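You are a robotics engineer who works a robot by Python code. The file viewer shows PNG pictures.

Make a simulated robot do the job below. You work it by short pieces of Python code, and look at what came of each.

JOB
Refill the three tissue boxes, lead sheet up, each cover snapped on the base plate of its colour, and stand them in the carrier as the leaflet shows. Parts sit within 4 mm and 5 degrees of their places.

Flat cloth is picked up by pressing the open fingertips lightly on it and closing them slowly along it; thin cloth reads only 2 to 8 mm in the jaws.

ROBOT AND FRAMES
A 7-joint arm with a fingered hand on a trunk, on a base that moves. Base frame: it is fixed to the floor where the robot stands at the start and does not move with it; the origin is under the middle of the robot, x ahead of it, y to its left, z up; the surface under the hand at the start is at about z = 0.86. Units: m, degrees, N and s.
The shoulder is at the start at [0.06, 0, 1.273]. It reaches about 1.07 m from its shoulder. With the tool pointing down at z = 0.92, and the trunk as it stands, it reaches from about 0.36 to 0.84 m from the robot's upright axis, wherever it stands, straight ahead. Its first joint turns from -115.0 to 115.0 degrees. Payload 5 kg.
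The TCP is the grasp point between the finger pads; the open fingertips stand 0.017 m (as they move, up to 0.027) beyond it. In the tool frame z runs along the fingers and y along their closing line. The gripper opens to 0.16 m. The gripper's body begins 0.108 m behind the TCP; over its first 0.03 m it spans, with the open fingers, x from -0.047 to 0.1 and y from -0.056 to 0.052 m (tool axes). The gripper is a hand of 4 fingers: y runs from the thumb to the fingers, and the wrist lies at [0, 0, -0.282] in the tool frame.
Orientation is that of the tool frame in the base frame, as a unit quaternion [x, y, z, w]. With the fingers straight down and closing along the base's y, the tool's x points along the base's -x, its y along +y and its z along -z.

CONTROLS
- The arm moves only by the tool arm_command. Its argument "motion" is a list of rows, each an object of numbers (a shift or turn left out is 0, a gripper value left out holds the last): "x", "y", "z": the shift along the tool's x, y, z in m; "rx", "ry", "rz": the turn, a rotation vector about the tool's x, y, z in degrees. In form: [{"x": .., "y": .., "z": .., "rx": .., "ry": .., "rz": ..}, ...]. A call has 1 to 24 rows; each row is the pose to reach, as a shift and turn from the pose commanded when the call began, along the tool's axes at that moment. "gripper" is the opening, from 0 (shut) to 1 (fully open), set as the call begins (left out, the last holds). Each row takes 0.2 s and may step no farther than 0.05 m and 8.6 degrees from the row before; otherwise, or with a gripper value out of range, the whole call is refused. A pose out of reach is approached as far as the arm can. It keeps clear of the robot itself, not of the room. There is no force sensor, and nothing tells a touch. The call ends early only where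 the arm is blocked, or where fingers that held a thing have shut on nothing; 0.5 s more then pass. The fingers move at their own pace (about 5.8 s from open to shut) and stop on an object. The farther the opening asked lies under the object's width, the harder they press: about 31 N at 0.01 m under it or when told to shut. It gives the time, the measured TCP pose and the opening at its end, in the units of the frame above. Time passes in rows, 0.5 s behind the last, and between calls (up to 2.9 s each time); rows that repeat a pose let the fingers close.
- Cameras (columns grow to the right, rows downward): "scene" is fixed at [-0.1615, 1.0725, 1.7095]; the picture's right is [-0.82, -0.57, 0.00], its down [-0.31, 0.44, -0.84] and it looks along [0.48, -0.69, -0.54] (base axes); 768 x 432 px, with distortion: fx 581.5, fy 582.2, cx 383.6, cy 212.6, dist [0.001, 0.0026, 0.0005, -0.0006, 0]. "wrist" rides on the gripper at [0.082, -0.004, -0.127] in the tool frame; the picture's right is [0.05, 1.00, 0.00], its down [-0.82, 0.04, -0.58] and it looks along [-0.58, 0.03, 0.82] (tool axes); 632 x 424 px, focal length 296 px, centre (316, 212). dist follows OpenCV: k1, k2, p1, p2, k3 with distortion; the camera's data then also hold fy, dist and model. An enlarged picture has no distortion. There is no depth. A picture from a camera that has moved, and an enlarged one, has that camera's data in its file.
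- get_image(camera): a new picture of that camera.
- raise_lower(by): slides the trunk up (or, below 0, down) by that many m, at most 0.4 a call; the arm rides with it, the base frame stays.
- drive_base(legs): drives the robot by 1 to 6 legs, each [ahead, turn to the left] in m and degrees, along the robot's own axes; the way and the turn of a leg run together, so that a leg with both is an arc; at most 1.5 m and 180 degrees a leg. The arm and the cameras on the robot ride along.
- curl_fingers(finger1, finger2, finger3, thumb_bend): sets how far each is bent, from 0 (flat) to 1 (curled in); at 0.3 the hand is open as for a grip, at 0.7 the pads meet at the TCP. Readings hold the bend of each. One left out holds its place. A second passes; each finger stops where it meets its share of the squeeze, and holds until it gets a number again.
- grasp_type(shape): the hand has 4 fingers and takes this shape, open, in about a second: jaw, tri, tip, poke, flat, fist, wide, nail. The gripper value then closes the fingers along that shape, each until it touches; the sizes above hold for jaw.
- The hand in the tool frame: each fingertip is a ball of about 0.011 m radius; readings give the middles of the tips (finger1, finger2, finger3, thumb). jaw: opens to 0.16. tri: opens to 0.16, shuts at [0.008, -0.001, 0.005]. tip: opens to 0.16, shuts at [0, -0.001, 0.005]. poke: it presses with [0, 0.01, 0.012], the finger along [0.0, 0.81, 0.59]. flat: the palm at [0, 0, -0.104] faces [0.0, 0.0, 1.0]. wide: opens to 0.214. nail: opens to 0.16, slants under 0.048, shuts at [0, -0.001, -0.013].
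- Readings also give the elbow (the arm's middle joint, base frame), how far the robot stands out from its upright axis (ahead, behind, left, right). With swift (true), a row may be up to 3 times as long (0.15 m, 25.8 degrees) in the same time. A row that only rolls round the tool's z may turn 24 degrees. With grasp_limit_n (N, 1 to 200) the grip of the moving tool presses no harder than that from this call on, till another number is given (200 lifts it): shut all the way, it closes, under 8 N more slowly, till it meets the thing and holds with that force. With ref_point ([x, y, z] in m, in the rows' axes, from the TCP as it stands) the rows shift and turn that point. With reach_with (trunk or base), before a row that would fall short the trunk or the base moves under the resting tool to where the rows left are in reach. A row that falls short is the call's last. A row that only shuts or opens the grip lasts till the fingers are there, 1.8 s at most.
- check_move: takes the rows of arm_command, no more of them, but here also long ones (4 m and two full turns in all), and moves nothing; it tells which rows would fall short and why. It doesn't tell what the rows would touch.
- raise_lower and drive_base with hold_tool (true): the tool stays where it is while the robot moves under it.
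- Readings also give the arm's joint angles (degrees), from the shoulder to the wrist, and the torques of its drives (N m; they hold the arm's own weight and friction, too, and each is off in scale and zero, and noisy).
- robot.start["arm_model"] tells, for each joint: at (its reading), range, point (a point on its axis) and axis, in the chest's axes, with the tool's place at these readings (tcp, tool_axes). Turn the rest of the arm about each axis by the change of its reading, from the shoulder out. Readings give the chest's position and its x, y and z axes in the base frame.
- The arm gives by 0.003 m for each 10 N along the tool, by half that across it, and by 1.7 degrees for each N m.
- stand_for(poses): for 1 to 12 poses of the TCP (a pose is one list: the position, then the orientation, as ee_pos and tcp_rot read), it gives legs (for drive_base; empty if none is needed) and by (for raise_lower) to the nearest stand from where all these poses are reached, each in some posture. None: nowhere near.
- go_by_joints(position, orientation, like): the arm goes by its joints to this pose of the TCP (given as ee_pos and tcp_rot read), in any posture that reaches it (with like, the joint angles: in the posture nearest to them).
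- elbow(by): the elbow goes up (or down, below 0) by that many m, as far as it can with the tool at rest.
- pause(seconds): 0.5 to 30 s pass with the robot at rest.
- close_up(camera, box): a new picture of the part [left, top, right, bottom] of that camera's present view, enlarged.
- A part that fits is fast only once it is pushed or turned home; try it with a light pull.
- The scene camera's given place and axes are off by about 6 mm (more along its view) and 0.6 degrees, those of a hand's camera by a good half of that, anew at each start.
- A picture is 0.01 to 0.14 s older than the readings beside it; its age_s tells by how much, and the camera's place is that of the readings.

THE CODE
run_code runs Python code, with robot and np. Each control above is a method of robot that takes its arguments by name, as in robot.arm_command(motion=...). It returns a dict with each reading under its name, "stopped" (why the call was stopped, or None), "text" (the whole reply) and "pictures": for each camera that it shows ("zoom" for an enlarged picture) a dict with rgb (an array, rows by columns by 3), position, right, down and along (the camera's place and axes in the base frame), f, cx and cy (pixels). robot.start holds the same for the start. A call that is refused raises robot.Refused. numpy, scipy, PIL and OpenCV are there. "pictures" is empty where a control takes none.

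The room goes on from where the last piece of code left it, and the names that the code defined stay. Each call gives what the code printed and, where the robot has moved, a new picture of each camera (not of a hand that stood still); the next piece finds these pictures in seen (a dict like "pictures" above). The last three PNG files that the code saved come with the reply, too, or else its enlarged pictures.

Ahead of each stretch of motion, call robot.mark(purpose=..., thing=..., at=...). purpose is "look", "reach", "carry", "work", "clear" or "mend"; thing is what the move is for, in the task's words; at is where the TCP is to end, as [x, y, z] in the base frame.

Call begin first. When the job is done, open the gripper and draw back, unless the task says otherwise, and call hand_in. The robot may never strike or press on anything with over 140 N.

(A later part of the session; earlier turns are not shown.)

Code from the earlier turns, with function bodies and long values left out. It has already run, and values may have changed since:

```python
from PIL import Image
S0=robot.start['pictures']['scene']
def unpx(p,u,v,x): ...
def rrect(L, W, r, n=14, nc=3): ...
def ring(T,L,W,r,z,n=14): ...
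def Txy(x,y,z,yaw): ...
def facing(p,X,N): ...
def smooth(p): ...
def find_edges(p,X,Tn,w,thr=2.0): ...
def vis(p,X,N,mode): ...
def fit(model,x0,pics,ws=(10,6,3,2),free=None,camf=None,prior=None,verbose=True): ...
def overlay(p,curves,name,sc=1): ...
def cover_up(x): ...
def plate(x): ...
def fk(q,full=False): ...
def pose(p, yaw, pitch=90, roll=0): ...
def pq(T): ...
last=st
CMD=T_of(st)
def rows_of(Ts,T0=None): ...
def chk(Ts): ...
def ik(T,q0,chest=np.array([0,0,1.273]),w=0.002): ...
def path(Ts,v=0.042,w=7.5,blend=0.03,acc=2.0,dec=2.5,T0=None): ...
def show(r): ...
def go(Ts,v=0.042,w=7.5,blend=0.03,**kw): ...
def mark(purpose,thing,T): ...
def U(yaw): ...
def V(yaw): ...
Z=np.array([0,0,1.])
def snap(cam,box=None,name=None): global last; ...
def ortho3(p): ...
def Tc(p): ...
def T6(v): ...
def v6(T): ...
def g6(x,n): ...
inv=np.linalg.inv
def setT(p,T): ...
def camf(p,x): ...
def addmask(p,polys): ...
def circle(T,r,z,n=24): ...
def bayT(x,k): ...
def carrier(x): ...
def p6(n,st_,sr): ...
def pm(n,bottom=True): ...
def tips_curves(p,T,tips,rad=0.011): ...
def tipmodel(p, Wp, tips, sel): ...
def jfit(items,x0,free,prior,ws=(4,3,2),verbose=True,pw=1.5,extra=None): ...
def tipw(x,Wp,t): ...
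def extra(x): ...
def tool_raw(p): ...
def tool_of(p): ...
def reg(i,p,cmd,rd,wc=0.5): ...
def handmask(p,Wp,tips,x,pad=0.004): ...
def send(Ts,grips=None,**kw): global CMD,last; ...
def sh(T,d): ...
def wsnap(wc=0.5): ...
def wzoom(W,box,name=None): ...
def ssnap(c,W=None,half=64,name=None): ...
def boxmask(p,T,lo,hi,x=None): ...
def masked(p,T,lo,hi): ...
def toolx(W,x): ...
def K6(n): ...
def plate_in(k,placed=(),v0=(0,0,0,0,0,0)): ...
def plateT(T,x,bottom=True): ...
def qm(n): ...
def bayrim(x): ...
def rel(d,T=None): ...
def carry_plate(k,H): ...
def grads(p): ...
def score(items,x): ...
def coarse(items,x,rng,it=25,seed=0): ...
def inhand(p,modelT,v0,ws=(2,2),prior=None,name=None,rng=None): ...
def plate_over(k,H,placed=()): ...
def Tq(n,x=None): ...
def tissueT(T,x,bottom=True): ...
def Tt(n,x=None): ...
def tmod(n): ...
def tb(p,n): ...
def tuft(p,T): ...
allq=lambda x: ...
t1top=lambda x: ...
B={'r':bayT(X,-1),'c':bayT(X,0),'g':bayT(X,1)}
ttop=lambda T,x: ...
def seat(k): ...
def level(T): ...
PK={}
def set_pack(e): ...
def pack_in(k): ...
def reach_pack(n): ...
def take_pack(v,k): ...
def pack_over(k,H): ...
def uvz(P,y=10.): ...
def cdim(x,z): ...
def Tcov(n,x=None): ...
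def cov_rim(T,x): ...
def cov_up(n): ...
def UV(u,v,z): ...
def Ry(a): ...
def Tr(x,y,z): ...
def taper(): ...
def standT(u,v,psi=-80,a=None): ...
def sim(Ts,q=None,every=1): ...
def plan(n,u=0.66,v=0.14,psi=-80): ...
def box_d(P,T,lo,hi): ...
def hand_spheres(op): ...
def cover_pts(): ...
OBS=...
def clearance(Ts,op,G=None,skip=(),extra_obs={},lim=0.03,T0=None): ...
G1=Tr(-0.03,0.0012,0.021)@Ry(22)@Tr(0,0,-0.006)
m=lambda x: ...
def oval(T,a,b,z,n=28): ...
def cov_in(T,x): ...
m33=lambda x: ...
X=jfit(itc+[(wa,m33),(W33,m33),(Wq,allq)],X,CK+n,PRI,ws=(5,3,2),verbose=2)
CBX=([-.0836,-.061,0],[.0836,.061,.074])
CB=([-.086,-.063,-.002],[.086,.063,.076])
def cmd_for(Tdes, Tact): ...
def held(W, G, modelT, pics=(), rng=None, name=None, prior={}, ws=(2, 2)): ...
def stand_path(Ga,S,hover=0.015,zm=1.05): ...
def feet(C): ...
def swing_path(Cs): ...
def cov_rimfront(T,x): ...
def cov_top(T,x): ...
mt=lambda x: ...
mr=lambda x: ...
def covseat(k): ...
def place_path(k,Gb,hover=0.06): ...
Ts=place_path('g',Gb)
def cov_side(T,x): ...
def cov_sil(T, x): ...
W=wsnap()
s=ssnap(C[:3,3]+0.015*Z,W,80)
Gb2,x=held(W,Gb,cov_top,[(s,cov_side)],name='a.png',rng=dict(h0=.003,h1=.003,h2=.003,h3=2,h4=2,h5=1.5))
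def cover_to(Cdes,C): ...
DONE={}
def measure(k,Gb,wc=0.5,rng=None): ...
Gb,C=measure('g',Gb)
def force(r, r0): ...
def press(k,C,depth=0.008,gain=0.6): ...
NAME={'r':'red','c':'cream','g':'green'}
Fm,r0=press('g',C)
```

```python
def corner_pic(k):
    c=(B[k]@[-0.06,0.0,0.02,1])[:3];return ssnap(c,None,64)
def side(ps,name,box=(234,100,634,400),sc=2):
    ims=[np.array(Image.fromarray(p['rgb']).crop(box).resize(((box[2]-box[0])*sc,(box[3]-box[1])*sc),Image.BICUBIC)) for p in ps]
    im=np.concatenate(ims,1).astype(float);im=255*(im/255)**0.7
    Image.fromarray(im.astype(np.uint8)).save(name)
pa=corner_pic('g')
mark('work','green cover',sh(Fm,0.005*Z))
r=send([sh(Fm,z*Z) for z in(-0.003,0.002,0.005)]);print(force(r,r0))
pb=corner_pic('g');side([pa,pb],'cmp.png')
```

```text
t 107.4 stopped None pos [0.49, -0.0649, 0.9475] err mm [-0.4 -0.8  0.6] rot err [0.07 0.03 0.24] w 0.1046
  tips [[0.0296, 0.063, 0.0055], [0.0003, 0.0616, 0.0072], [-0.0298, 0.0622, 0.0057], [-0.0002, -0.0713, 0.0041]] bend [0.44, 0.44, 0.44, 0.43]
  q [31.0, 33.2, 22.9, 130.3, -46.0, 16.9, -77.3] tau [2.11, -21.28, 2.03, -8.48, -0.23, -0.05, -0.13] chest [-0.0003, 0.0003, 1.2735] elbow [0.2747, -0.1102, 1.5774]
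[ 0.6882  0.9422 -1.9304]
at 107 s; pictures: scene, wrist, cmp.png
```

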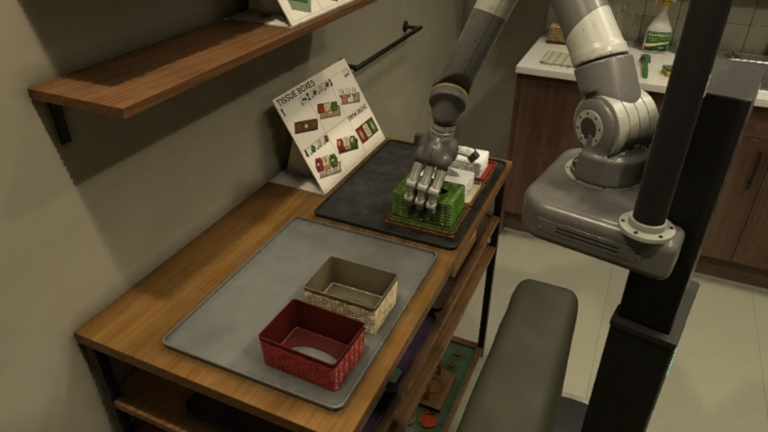

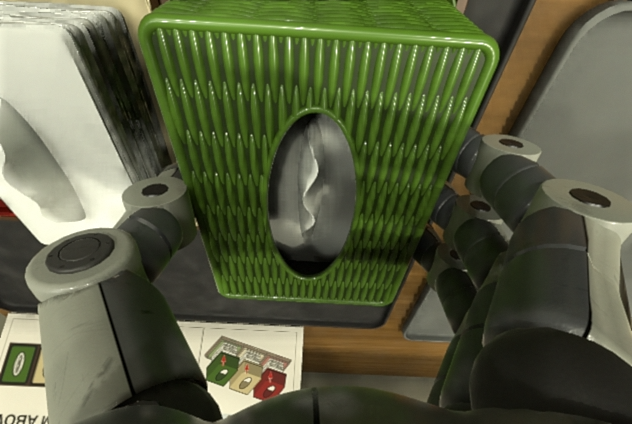

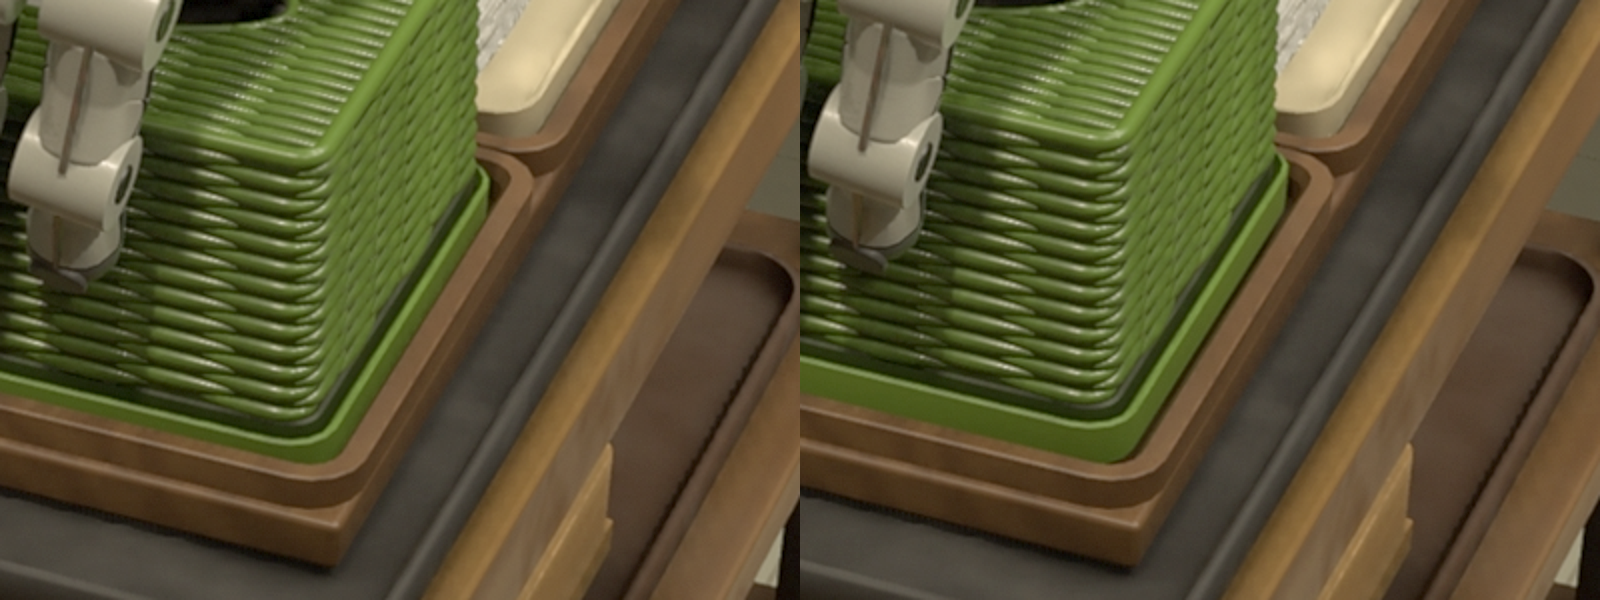

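```python
X['sz']=0.003
def box_side(T,x):
    P=T@Tr(0,0,-x['sz']);return [(*ring(P,x['L'],x['W'],x['r'],x['H']),'front')]+cov_top(T,x)+cov_sil(T,x)
def measure_box(k,Gb,wc=0.5,free=False):
    W=wsnap(wc);C=tool_of(W)@inv(Gb);s=ssnap(C[:3,3]+0.03*Z,W,68)
    for j in PK:
        if PK[j][1,3]>C[1,3]+0.05:
            if j in DONE:boxmask(s,DONE[j],[-.088,-.066,-.003],[.088,.066,.076])
            else:boxmask(s,PK[j],[-.072,-.047,-.002],[.072,.047,.051])
    G,x=held(W,Gb,cov_top,[(s,box_side)],name='a.png',rng={'h0':.0015,'h1':.003 if free else .001,'h2':.002,'h3':.8,'h4':.8,'h5':.7,**{'n%d_%d'%(W['id'],i):0.001 for i in range(3)}})
    C=toolx(W,x)@inv(G);print('slip',v6(inv(Gb)@G),'in bay',v6(inv(B[k])@C@Tr(0,0,-X['sz'])))
    return G,C
Gb,C=measure_box('g',Gb)
```

```text
[(67, 0.49), (77, 0.44)]
{'h0': 0.0005, 'h1': 0.0007, 'h2': 0.0009, 'h3': 0.7352, 'h4': -0.4575, 'h5': -0.0229, 'n43_0': 0.0005, 'n43_1': 0.0001, 'n43_2': 0.0003, 'n43_3': -0.0002, 'n43_4': 0.0009, 'n43_5': -0.0018}
slip [ 0.0001  0.      0.0009  0.724   0.458  -0.1279] in bay [ 0.0008  0.0011  0.0052  0.3874 -0.2764 -0.1744]
at 107 s; pictures: a.png, s0.png
```

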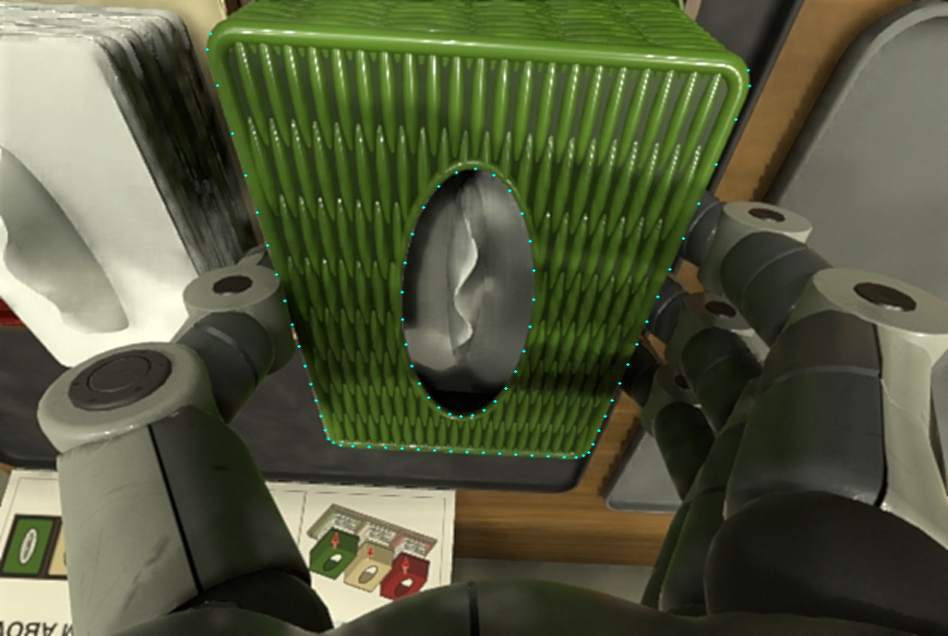

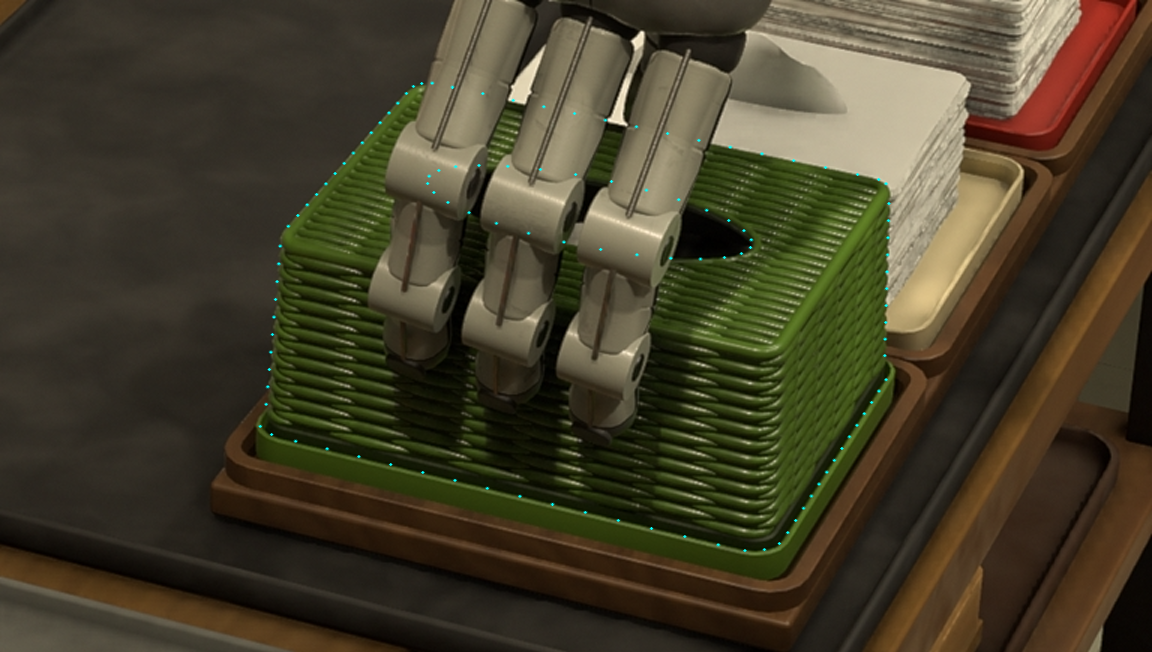

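```python
def bay_shift(d):return sh(CMD,B['c'][:3,:3]@np.array(d))
g=bay_shift([-0.0006,-0.0006,-0.0062]);mark('carry','green tissue box',g)
r=send([bay_shift([-0.0006,-0.0006,-0.003]),g])
mark('clear','green tissue box',CMD)
r=send([CMD],gripper=0.77)
Gr,C=measure_box('g',Gb,free=True);DONE['g']=C
Tt_=C@Gr
print('tips in cover frame',[(inv(C)@Tt_@np.r_[t,1])[:3] for t in last['fingertips']])
wz=snap('wrist',[400,110,580,230],'b.png')
```

```text
t 108.0 stopped None pos [0.4885, -0.0642, 0.9433] err mm [-1.4  0.6  2.6] rot err [ 0.18 -0.07  0.11] w 0.1047
  tips [[0.0296, 0.063, 0.0055], [0.0003, 0.0616, 0.0072], [-0.0298, 0.0622, 0.0057], [-0.0002, -0.0713, 0.0041]] bend [0.44, 0.44, 0.44, 0.43]
  q [29.8, 33.7, 21.7, 130.1, -46.5, 16.0, -76.3] tau [2.22, -19.19, 2.17, -7.42, -0.24, -0.14, -0.25] chest [-0.0007, 0.0004, 1.2737] elbow [0.2815, -0.1086, 1.5773]
t 109.4 stopped None pos [0.4896, -0.0636, 0.9409] err mm [-0.3  1.2  0.2] rot err [ 0.08 -0.09  0.24] w 0.124
  tips [[0.0303, 0.0722, 0.0056], [0.0001, 0.0717, 0.0069], [-0.0302, 0.0718, 0.0063], [-0.0001, -0.075, 0.0035]] bend [0.39, 0.39, 0.39, 0.39]
  q [30.0, 33.9, 21.8, 130.1, -46.4, 15.9, -76.4] tau [1.19, -20.51, 2.0, -8.67, -0.3, -0.1, -0.18] chest [-0.0004, 0.0003, 1.2736] elbow [0.2797, -0.1091, 1.5758]
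[(66, 0.43), (79, 0.31)]
{'h0': 0.0002, 'h1': -0.0004, 'h2': 0.0017, 'h3': -0.6161, 'h4': 0.1605, 'h5': 0.0636, 'n44_0': 0.0, 'n44_1': -0.0002, 'n44_2': -0.0005, 'n44_3': 0.0038, 'n44_4': 0.0041, 'n44_5': -0.0042}
slip [ 0.0005 -0.0002  0.0016 -0.6016 -0.1602  0.1474] in bay [ 0.001   0.      0.0014 -0.3696 -0.1875 -0.281 ]
tips in cover frame [array([-0.0307,  0.0765,  0.0487]), array([-0.0006,  0.076 ,  0.0515]), array([0.0294, 0.0761, 0.0562]), array([-0.0008, -0.0707,  0.0558])]
at 109 s; pictures: scene, wrist, a.png, s0.png, b.png
```

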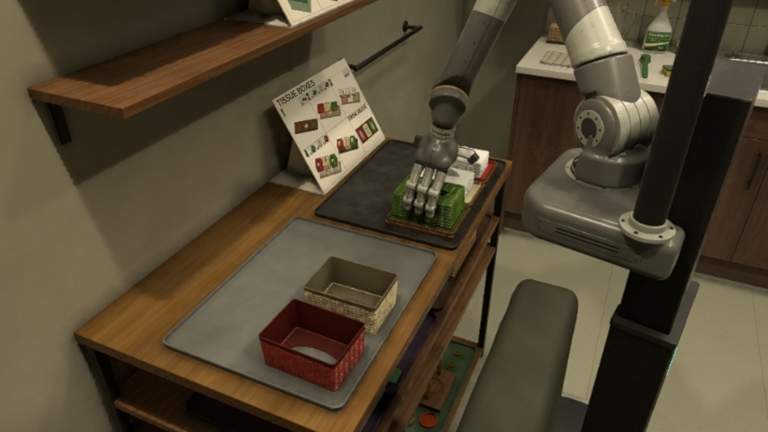

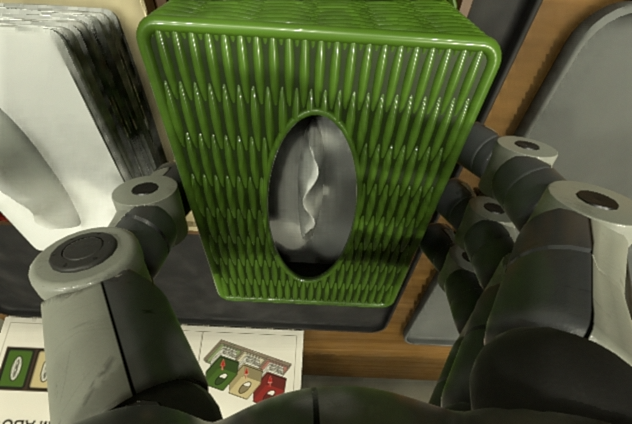

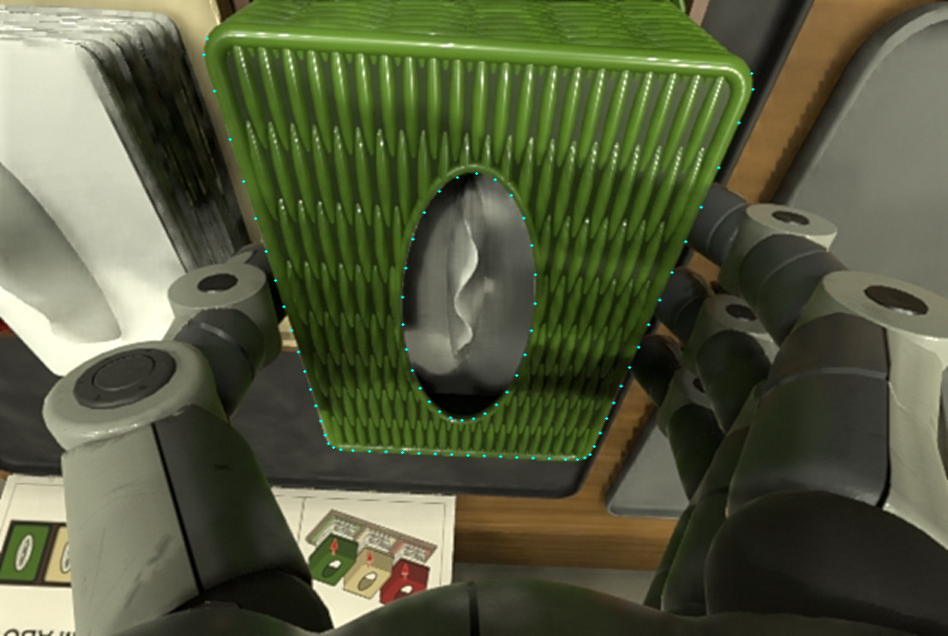

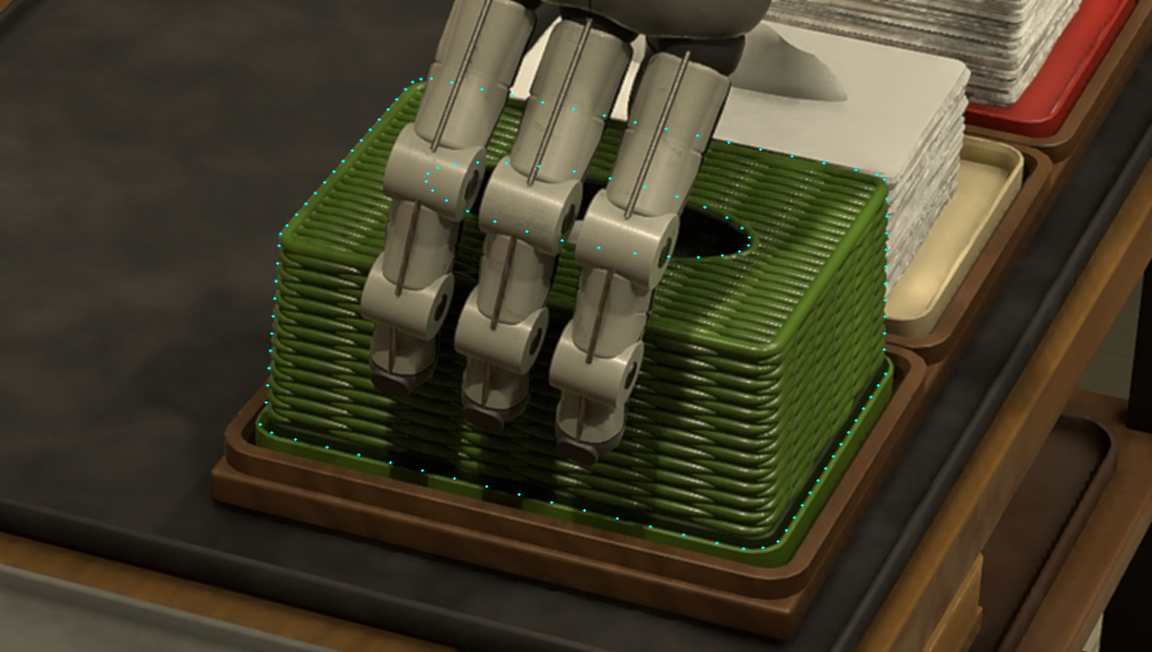

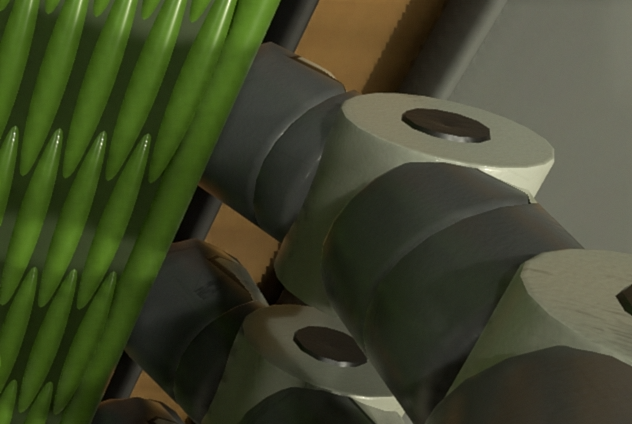

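```python
def box_done(k):
    OBS.pop('cov'+k,None);OBS.pop('pack'+k,None);OBS.pop('lead'+k,None);OBS['box'+k]=(DONE[k],*CBX)
box_done('g')
g=Tcov('c')@G1;hv=g@Tr(0,0,-0.062)
mark('reach','cream cover',g)
Ts=path([bay_shift([0,-0.002,0.075]),sh(hv,0.03*Z-0.04*V(10)),hv],v=0.042,acc=2.5,dec=3)
clearance(Ts,0.135)
r=send(Ts,gripper=0.86)
def look_cover(k,others=()):
    W=wsnap();n=K6('n%d_'%W['id']);m=lambda x:sum([cov_in(Tcov(j,x),x) for j in(k,)+tuple(others)],[])
    x=coarse([(W,m)],X,dict(zip(n[:3],[.005]*3)));x=jfit([(W,m)],x,n[:3],{},ws=(2,2),verbose=2)
    overlay(camf(W,x),m(x),'a.png',1.5);print(v6(inv(toolx(W,x))@Tcov(k)@G1));return toolx(W,x)
Ta=look_cover('c','r')
sG=ssnap(B['g'][:3,3]+0.035*Z,None,64,'b.png')
```

```text
15 rows
   ('hand', 'packc') [(0.5, 15), (1, 18), (1.5, 28)]
   ('hand', 'boxg') [(0.5, -1), (1, 1), (1.5, 3), (2, 11), (2.5, 22)]
   ('hand', 'covc') [(13, 30), (13.5, 24), (14, 20), (14.5, 20), (15, 19)]
   ('hand', 'covr') [(14, 27), (14.5, 23), (15, 19)]
t 112.9 stopped None pos [0.4951, 0.3408, 0.9809] err mm [-0.5 -0.3  0.5] rot err [-0.    0.12  0.01] w 0.1363
  tips [[0.0305, 0.0793, 0.0059], [0.0, 0.0796, 0.0068], [-0.0307, 0.0797, 0.0072], [0.0002, -0.0826, 0.004]] bend [0.36, 0.36, 0.36, 0.36]
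  q [-12.1, 58.3, 35.0, 79.7, -44.7, 83.3, -76.1] tau [2.89, -29.19, 4.96, -11.04, 0.55, 0.8, -0.12] chest [-0.0003, 0.0004, 1.2738] elbow [0.3923, 0.096, 1.4497]
[(135, 0.25)]
{'n45_0': 0.0002, 'n45_1': -0.0002, 'n45_2': 0.0005}
[-0.0003  0.0004  0.0617 -0.1469  0.0067 -0.1064]
at 113 s; pictures: scene, wrist, a.png, b.png
```

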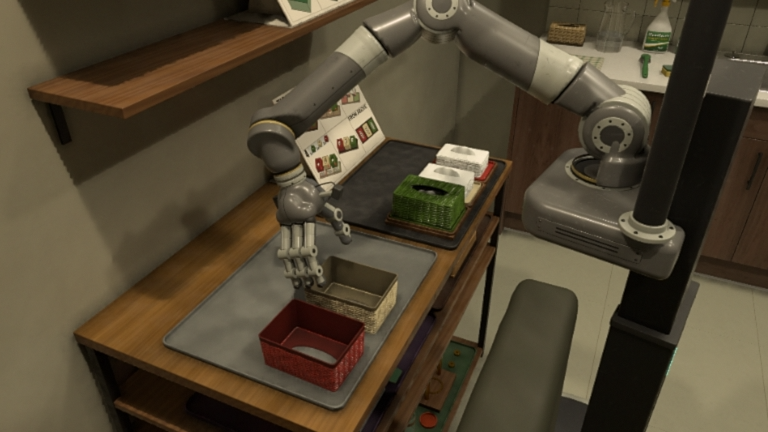

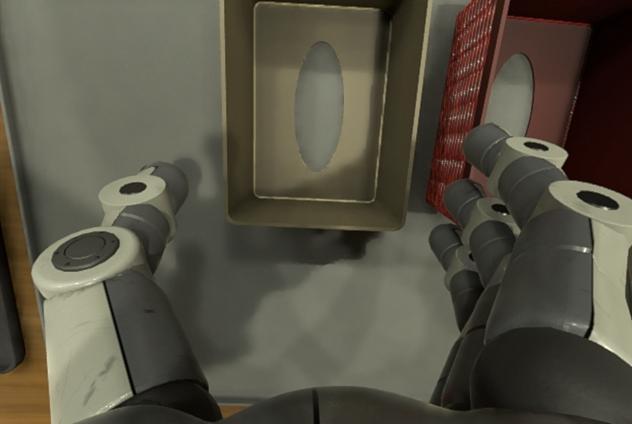

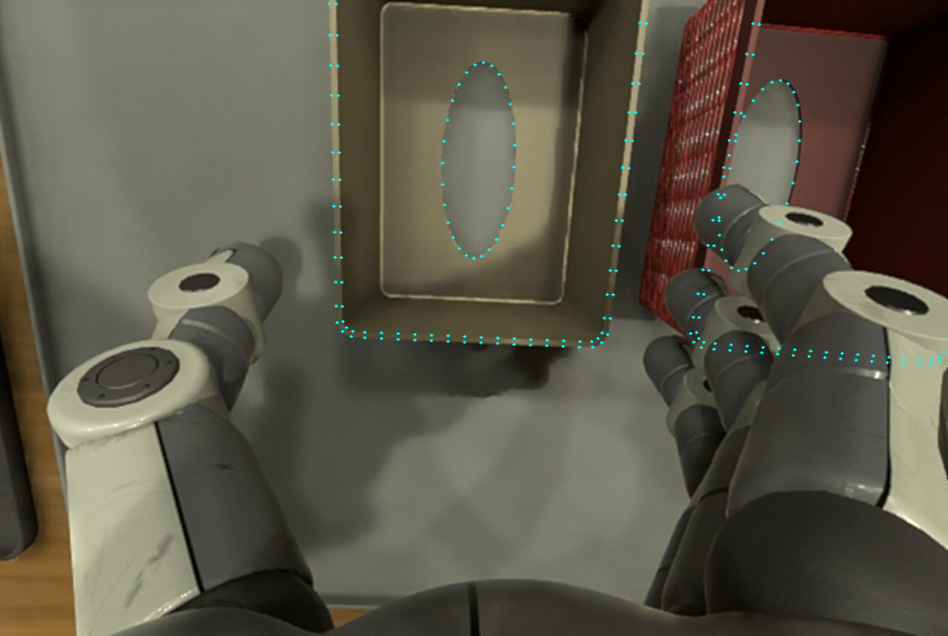

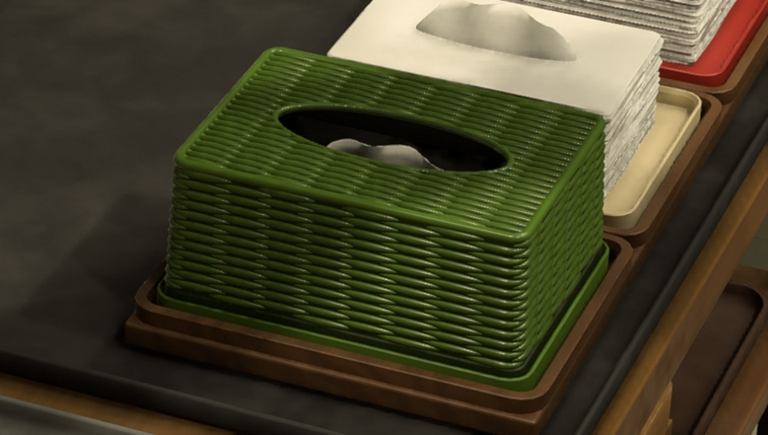

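```python
def boxm(k):return lambda x:box_side(Tq(k,x)@Tr(0,0,x['sz']),x)
x=jfit([(sG,boxm('g'))],X,['qgx','qgy','qgyaw','sz'],{},ws=(3,2));print(v6(inv(B['g'])@Tq('g',x)))
X.update({k:x[k] for k in['qgx','qgy','qgyaw','sz']});DONE['g']=Tq('g')@Tr(0,0,X['sz']);box_done('g')
def first_turn(k,Ta,S):
    g=cmd_for(Tcov(k)@G1,Ta);mark('reach',NAME[k]+' cover',g)
    go([g],v=0.022);send([CMD],gripper=0.55,grasp_limit_n=18)
    assert 0.11<last['gripper_width']<0.123
    W=wsnap();Ga,x=held(W,G1,cov_in);print(v6(inv(G1)@Ga))
    assert np.linalg.norm(v6(inv(G1)@Ga)[:3])<0.005
    Ts=stand_path(Ga,S);clearance(Ts,0.118,Ga,['cov'+k]);rr=chk(Ts);assert 'every row' in rr['text']
    mark('carry',NAME[k]+' cover',S@Ga);send(Ts)
    W=wsnap();C=tool_of(W)@inv(Ga);s=ssnap(C[:3,3],W,72)
    Ga,x=held(W,Ga,cov_in,[(s,cov_rim)],name='a.png',rng=dict(h0=.003,h1=.003,h2=.003,h3=1.5,h4=2,h5=1.5))
    C=toolx(W,x)@inv(Ga);print('vs stand',v6(inv(S)@C),'feet',feet(C));return Ga,C
S=standT(0.675,0.14,a=2.4)
Ga,C=first_turn('c',Ta,S)
```

```text
[(90, 0.31)]
{'qgx': 0.4932, 'qgy': -0.0704, 'qgyaw': 10.8055, 'sz': 0.003}
[ 0.0012 -0.0013  0.      0.      0.     -0.1714]
t 114.2 stopped None pos [0.473, 0.3373, 0.9238] err mm [-0.1  0.2  0.7] rot err [-0.1   0.   -0.01] w 0.1363
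  tips [[0.0305, 0.0793, 0.0059], [0.0, 0.0796, 0.0068], [-0.0307, 0.0797, 0.0072], [0.0002, -0.0826, 0.004]] bend [0.36, 0.36, 0.36, 0.36]
  q [-11.7, 62.1, 35.2, 83.7, -45.1, 75.2, -70.7] tau [1.37, -29.28, 6.76, -10.99, 0.52, 0.7, -0.09] chest [-0.0004, 0.0006, 1.2734] elbow [0.4048, 0.0934, 1.4267]
t 115.5 stopped None pos [0.473, 0.3376, 0.924] err mm [-0.1  0.5  0.9] rot err [-0.22 -0.01 -0.03] w 0.1163
  tips [[0.0302, 0.0671, 0.006], [0.0003, 0.0667, 0.0069], [-0.0298, 0.0656, 0.0076], [-0.0002, -0.072, 0.0047]] bend [0.42, 0.42, 0.42, 0.4]
  q [-11.6, 62.0, 35.2, 83.7, -45.1, 75.2, -70.7] tau [2.34, -28.86, 5.41, -10.63, 0.38, 0.73, -0.09] chest [-0.0003, 0.0006, 1.2734] elbow [0.4051, 0.093, 1.4265]
[(88, 0.25)]
{'h0': 0.0004, 'h1': -0.0011, 'h2': 0.0009, 'h3': -0.0037, 'h4': -0.0576, 'h5': -0.4105}
[-0.0001  0.0008 -0.001  -0.1503  0.0576  0.382 ]
21 rows
   ('cover', 'table') [(0.5, 5), (1, 12), (1.5, 26), (19.5, 29), (20, 22), (20.5, 18), (21, 15)]
   ('hand', 'covr') [(0.5, 14), (1, 14), (1.5, 15), (2, 21)]
every row is in reach
fingertips at the last pose, as now bent (base frame): [[0.71, 0.259, 0.967], [0.712, 0.245, 0.994], [0.713, 0.233, 1.021], [0.575, 0.223, 0.994]]
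t 120.1 stopped None pos [0.6456, 0.2403, 0.995] err mm [ 0.4  0.6 -0.5] rot err [ 0.04  0.03 -0.05] w 0.1144
  tips [[0.0302, 0.0671, 0.006], [0.0002, 0.0661, 0.0067], [-0.0305, 0.0658, 0.006], [-0.0002, -0.072, 0.0047]] bend [0.42, 0.42, 0.42, 0.41]
  q [-48.2, 79.7, -14.4, 46.4, -77.3, 116.5, 3.1] tau [1.69, -34.63, -2.39, -13.73, -2.35, 0.27, -0.06] chest [-0.0002, 0.0006, 1.2739] elbow [0.3239, 0.2832, 1.3038]
[(86, 0.29), (71, 0.08)]
{'h0': -0.0002, 'h1': -0.0003, 'h2': -0.0002, 'h3': -0.0797, 'h4': 0.0701, 'h5': -0.0362, 'n47_0': -0.0002, 'n47_1': 0.0003, 'n47_2': -0.0001, 'n47_3': 0.0001, 'n47_4': -0.0004, 'n47_5': 0.0011}
vs stand [-0.0154  0.0003 -0.0012  0.0095  0.1629 -0.1526] feet [0.0155 0.0153 0.0157 0.0154]
at 120 s; pictures: scene, wrist, a.png, s0.png
```

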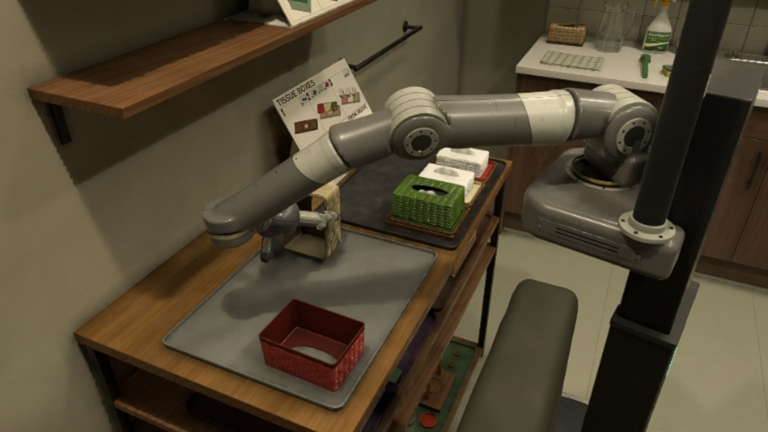

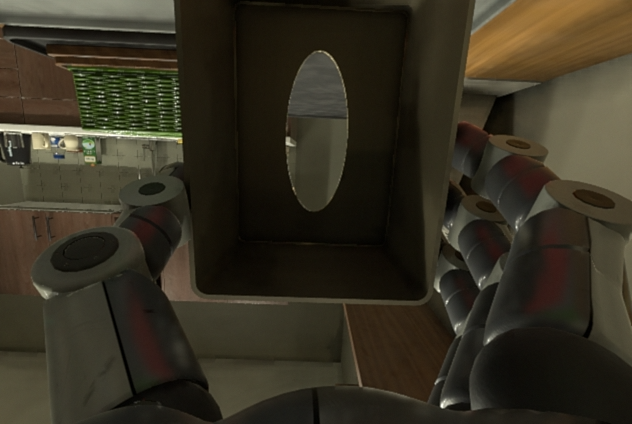

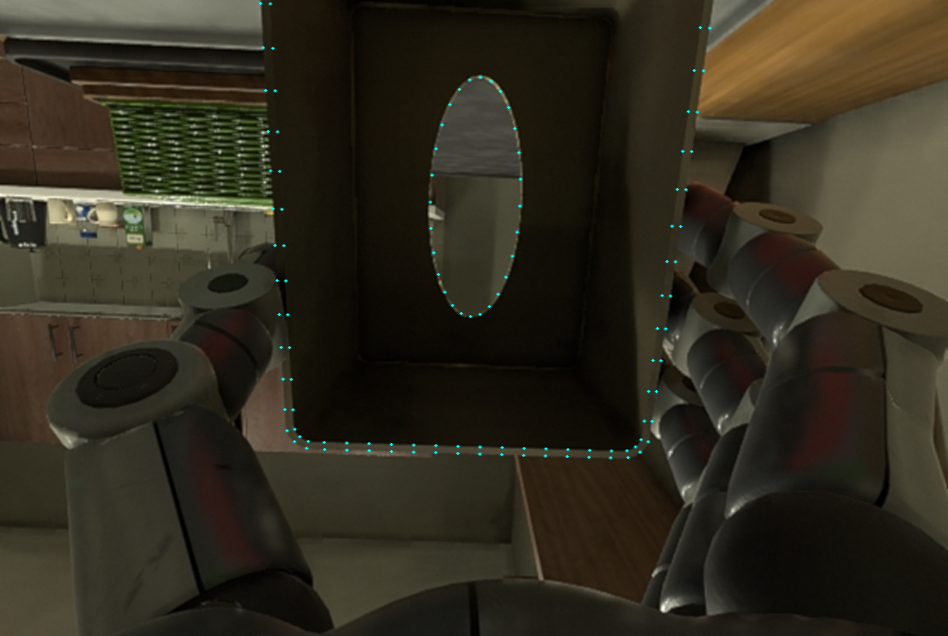

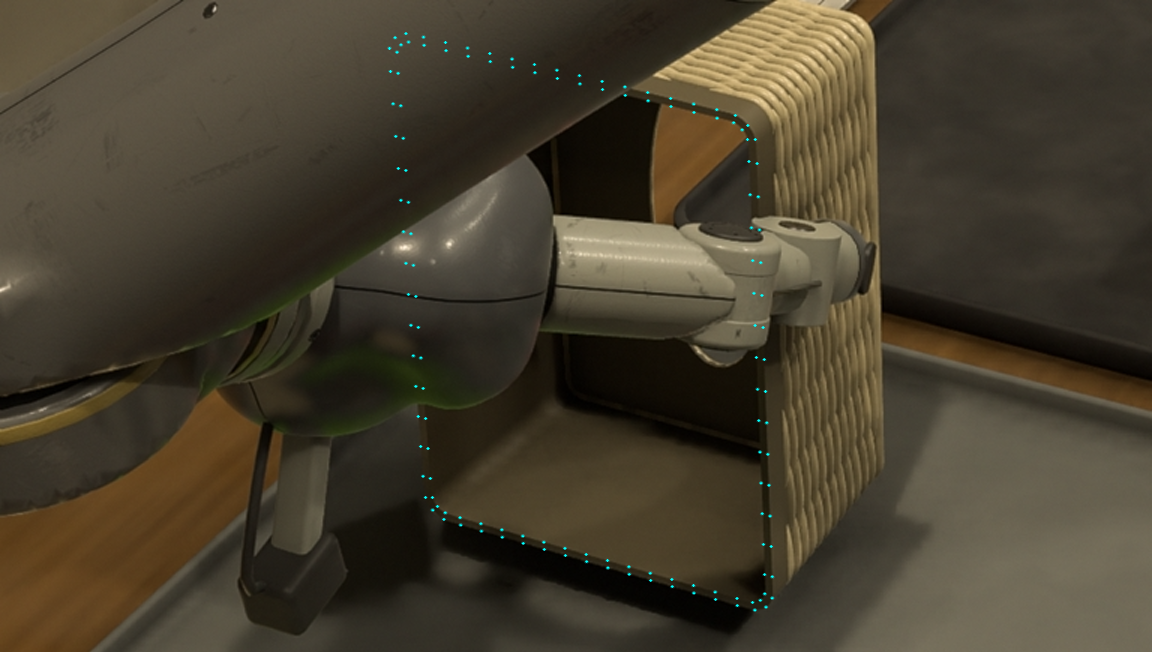

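```python
G2=Tr(0,-0.0005,X['cH']-0.018)@Ry(172)@Tr(0,0,-0.006)
def stand_and_swing(k,Ga,C):
    h=feet(C).min()+0.0004
    send([sh(CMD,-h*f*Z) for f in(0.4,0.75,0.93,1.0)])
    mark('clear',NAME[k]+' cover',CMD);send([CMD],gripper=0.92)
    W=wsnap();C=tool_of(W)@inv(Ga);s=ssnap(C[:3,3],W,72)
    Gs,x=held(W,Ga,cov_in,[(s,cov_rim)],name='a.png',rng=dict(h0=.003,h1=.003,h2=.004,h3=2,h4=2,h5=1.5))
    Cs=toolx(W,x)@inv(Gs);e=v6(inv(S)@Cs);print('vs stand',e,'feet',feet(Cs))
    assert np.abs(e[:3]).max()<0.005 and np.abs(e[3:]).max()<1.5
    Ts=swing_path(Cs);clearance(Ts,0.147,None,['cov'+k],{'stand':(Cs,[-.084,-.12,0],[.084,.12,.074])},lim=0.06)
    rr=chk(Ts);assert 'every row' in rr['text'];return Cs,Ts
def after_swing(k,Cs):
    W=wsnap();s=ssnap(Cs[:3,3],None,72)
    Gs,x=held(W,inv(Cs)@tool_of(W),cov_top,[(s,cov_rim)],name='a.png',rng=dict(h0=.003,h1=.003,h2=.003,h3=1,h4=1,h5=1))
    C=toolx(W,x)@inv(Gs);print('vs before',v6(inv(Cs)@C),'to go',v6(inv(Gs)@G2));return Gs,C
Cs,Ts=stand_and_swing('c',Ga,C)
```

```text
t 121.2 stopped None pos [0.6446, 0.2393, 0.9806] err mm [-0.6 -0.4  0.8] rot err [-0.03  0.09 -0.01] w 0.1144
  tips [[0.0302, 0.0671, 0.006], [0.0002, 0.0661, 0.0067], [-0.0305, 0.0658, 0.006], [-0.0002, -0.072, 0.0047]] bend [0.42, 0.42, 0.42, 0.41]
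  q [-48.0, 81.4, -14.1, 45.4, -76.9, 116.0, 4.0] tau [1.12, -34.58, -2.39, -13.86, -2.36, 0.14, 0.08] chest [-0.0003, 0.0006, 1.2739] elbow [0.3284, 0.2836, 1.2945]
t 122.7 stopped None pos [0.6448, 0.2397, 0.9811] err mm [-0.4 -0.   1.3] rot err [-0.03  0.09 -0.01] w 0.1474
  tips [[0.0293, 0.0839, 0.0064], [0.0009, 0.0841, 0.0065], [-0.0293, 0.0855, 0.0058], [-0.0004, -0.0865, 0.0039]] bend [0.33, 0.33, 0.33, 0.33]
  q [-48.0, 81.4, -14.2, 45.3, -77.0, 116.1, 3.9] tau [2.43, -33.74, -2.33, -13.5, -2.14, 0.24, -0.06] chest [-0.0004, 0.0006, 1.2739] elbow [0.3244, 0.2816, 1.2926]
[(103, 0.31), (72, 0.24)]
{'h0': 0.0016, 'h1': 0.0004, 'h2': -0.001, 'h3': 0.4915, 'h4': -0.2923, 'h5': 0.1584, 'n48_0': -0.0002, 'n48_1': 0.0001, 'n48_2': -0.0, 'n48_3': -0.0002, 'n48_4': -0.0022, 'n48_5': 0.0005}
vs stand [ 0.0012 -0.0001 -0.0011  0.3658 -0.0822  0.0419] feet [-0.0011 -0.0011 -0.0007 -0.0007]
23 rows
   ('hand', 'stand') ((0.5, -34), (0.5, -34), (23, 25), [(0.5, -34), (1, -31), (1.5, -20), (2, -8), (2.5, 2)])
   ('hand', 'shelf') ((6.5, 57), (8, 49), (15, 56), [])
   ('arm', 'shelf') [(7.5, 60), (8, 59), (8.5, 59), (9, 60), (9.5, 60), (10, 60)]
   ('hand', 'leaflet') ((19, 59), (20.5, 57), (23, 59), [])
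   ('hand', 'boxg') [(20.5, 60), (21, 53), (21.5, 51), (22, 49), (22.5, 49), (23, 49)]
   ('hand', 'table') [(21.5, 57), (22, 50), (22.5, 47), (23, 43)]
   ('arm', 'boxg') [(23, 59)]
every row is in reach
fingertips at the last pose, as now bent (base frame): [[0.741, 0.16, 0.982], [0.741, 0.157, 0.952], [0.743, 0.154, 0.922], [0.573, 0.126, 0.952]]
at 123 s; pictures: scene, wrist, a.png, s0.png
```

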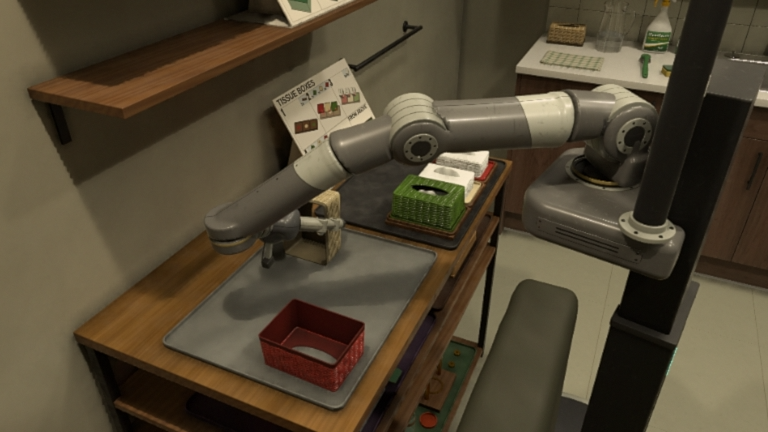

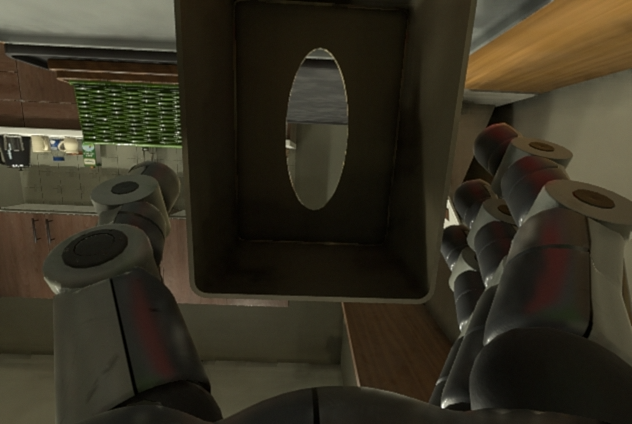

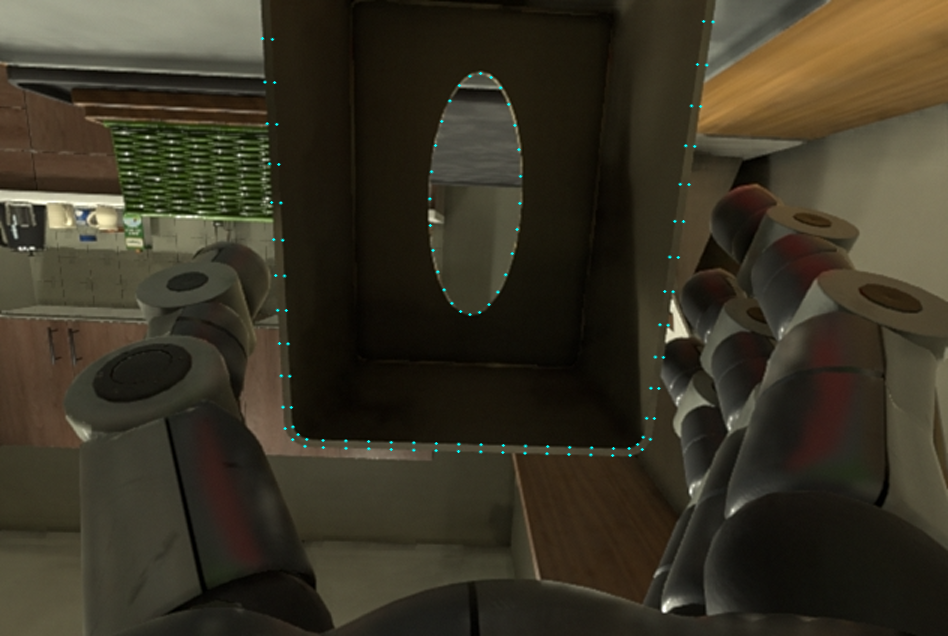

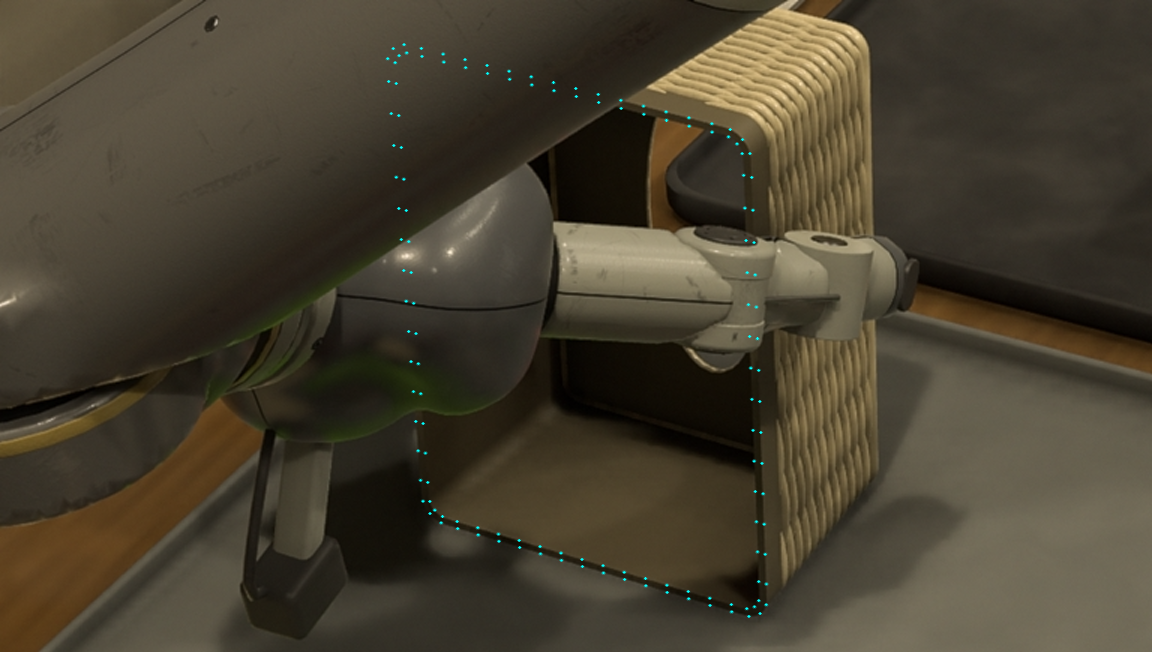

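```python
def regrip(k,Cs,Ts):
    mark('reach',NAME[k]+' cover',Cs@G2);send(Ts)
    Gs,C=after_swing(k,Cs);d=v6(inv(Gs)@G2)
    assert np.abs(d[:2]).max()<0.005 and np.abs(d[3:]).max()<2 and abs(d[2]-0.06)<0.006
    g=CMD@Tr(*d[:3]);go([g],v=0.024,gripper=0.86)
    send([CMD],gripper=0.5,grasp_limit_n=28)
    W=wsnap();s=ssnap(Cs[:3,3],None,72)
    Gb,x=held(W,G2,cov_top,[(s,cov_rim)],name='a.png',rng=dict(h0=.003,h1=.005,h2=.003,h3=3,h4=1.5,h5=2));print(v6(Gb)[:3],v6(inv(G2)@Gb))
    print('tips in cover frame',[(Gb@np.r_[t,1])[:3] for t in last['fingertips']]);return Gb
Gb=regrip('c',Cs,Ts)
def covseat(k):return sh(Tq(k),0.003*Z)
def place_path(k,Gb,hover=0.06,zm=1.11,f=0.45):
    F=covseat(k)@Gb;A=sh(CMD,0.09*Z);E=sh(F,0.118*Z-0.006*V(11))
    M=A@T6(v6(inv(A)@E)*0.62);M[:3,3]=A[:3,3]*(1-f)+E[:3,3]*f+0.015*U(10);M[2,3]=zm
    A=A@T6(v6(inv(A)@E)*[0,0,0,.08,.08,.08])
    return path([A,M,E,sh(F,hover*Z-0.002*V(11))],v=0.042,w=8.1,dec=4)
Ts=place_path('c',Gb);clearance(Ts,0.11,Gb,['covc'],lim=0.045);rr=chk(Ts)
```

```text
t 127.8 stopped None pos [0.6579, 0.1386, 0.9518] err mm [-2.   2.3  0.2] rot err [0.19 0.22 0.07] w 0.1478
  tips [[0.0293, 0.0839, 0.0064], [0.0009, 0.0841, 0.0065], [-0.0292, 0.0842, 0.0064], [-0.0004, -0.0865, 0.0039]] bend [0.33, 0.33, 0.33, 0.33]
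  q [34.8, 95.2, 47.0, 57.0, -7.8, 97.5, -67.6] tau [1.63, -30.7, 7.3, -4.42, 1.98, 1.49, -0.2] chest [-0.0001, 0.0005, 1.2732] elbow [0.3872, -0.1926, 1.2119]
[(60, 0.38), (127, 0.24)]
{'h0': -0.0002, 'h1': 0.0002, 'h2': 0.0001, 'h3': 0.0045, 'h4': -0.0077, 'h5': -0.0423, 'n49_0': -0.0002, 'n49_1': -0.0001, 'n49_2': 0.0, 'n49_3': 0.0008, 'n49_4': -0.0043, 'n49_5': -0.001}
vs before [ 0.0001  0.0001  0.      0.0035 -0.012  -0.0414] to go [-0.0007  0.0005  0.0593 -0.0998 -0.2206 -0.0892]
t 129.2 stopped None pos [0.6506, 0.1942, 0.9465] err mm [ 0.  -0.3  1.5] rot err [ 0.07 -0.01 -0.01] w 0.1358
  tips [[0.0296, 0.08, 0.0069], [0.0001, 0.0795, 0.007], [-0.0302, 0.0791, 0.0067], [-0.0003, -0.081, 0.0044]] bend [0.36, 0.36, 0.36, 0.36]
  q [32.7, 95.0, 48.0, 62.5, -2.9, 88.3, -65.1] tau [2.65, -29.36, 7.84, -3.94, 1.76, 1.45, -0.21] chest [-0.0004, 0.0002, 1.2732] elbow [0.394, -0.1822, 1.2114]
t 130.5 stopped None pos [0.6507, 0.1941, 0.9464] err mm [ 0.1 -0.4  1.4] rot err [-0.15  0.11  0.1 ] w 0.1111
  tips [[0.0305, 0.0641, 0.0066], [-0.0007, 0.0636, 0.0066], [-0.03, 0.0642, 0.0069], [0.0008, -0.07, 0.0055]] bend [0.43, 0.43, 0.43, 0.43]
  q [32.7, 95.0, 48.0, 62.4, -2.9, 88.4, -65.1] tau [1.06, -28.98, 7.01, -4.37, 1.58, 1.61, -0.18] chest [-0.0003, 0.0003, 1.2732] elbow [0.394, -0.1822, 1.2114]
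[(61, 0.47), (125, 0.23)]
{'h0': 0.0007, 'h1': -0.0018, 'h2': -0.0012, 'h3': 1.4011, 'h4': -0.0252, 'h5': 0.1179, 'n50_0': 0.0001, 'n50_1': 0.0, 'n50_2': -0.0001, 'n50_3': -0.0007, 'n50_4': 0.0045, 'n50_5': -0.0007}
[-0.0015  0.0028  0.0629] [ 0.0005  0.0033 -0.0012  1.4039  0.0252 -0.0782]
tips in cover frame [array([-0.0306,  0.0667,  0.0506]), array([0.0003, 0.0662, 0.0549]), array([0.0293, 0.0669, 0.0587]), array([-0.0016, -0.0673,  0.059 ])]
21 rows
   ('cover', 'table') [(0.5, 5), (1, 12), (1.5, 28), (2, 44)]
   ('hand', 'leaflet') [(2.5, 44), (3, 39), (3.5, 35), (4, 32), (4.5, 30), (5, 28), (5.5, 31), (6, 37)]
   ('arm', 'leaflet') [(4, 42), (4.5, 40), (5, 38), (5.5, 41)]
   ('hand', 'shelf') [(8.5, 42), (9, 37), (9.5, 37), (10, 39)]
   ('cover', 'boxg') [(17.5, 43), (18, 41), (18.5, 33), (19, 29), (19.5, 27), (20, 27), (20.5, 26), (21, 26)]
   ('cover', 'packc') [(19, 36), (19.5, 28), (20, 21), (20.5, 19), (21, 17)]
   ('cover', 'leadc') [(19, 43), (19.5, 42), (20, 42), (20.5, 42), (21, 42)]
   ('hand', 'boxg') [(19.5, 43), (20, 35), (20.5, 32), (21, 30)]
   ('cover', 'packr') [(20, 43), (20.5, 42), (21, 41)]
every row is in reach
fingertips at the last pose, as now bent (base frame): [[0.479, -0.156, 0.992], [0.508, -0.15, 0.996], [0.537, -0.145, 1.0], [0.533, -0.281, 1.001]]
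at 130 s; pictures: scene, wrist, a.png, s0.png
```

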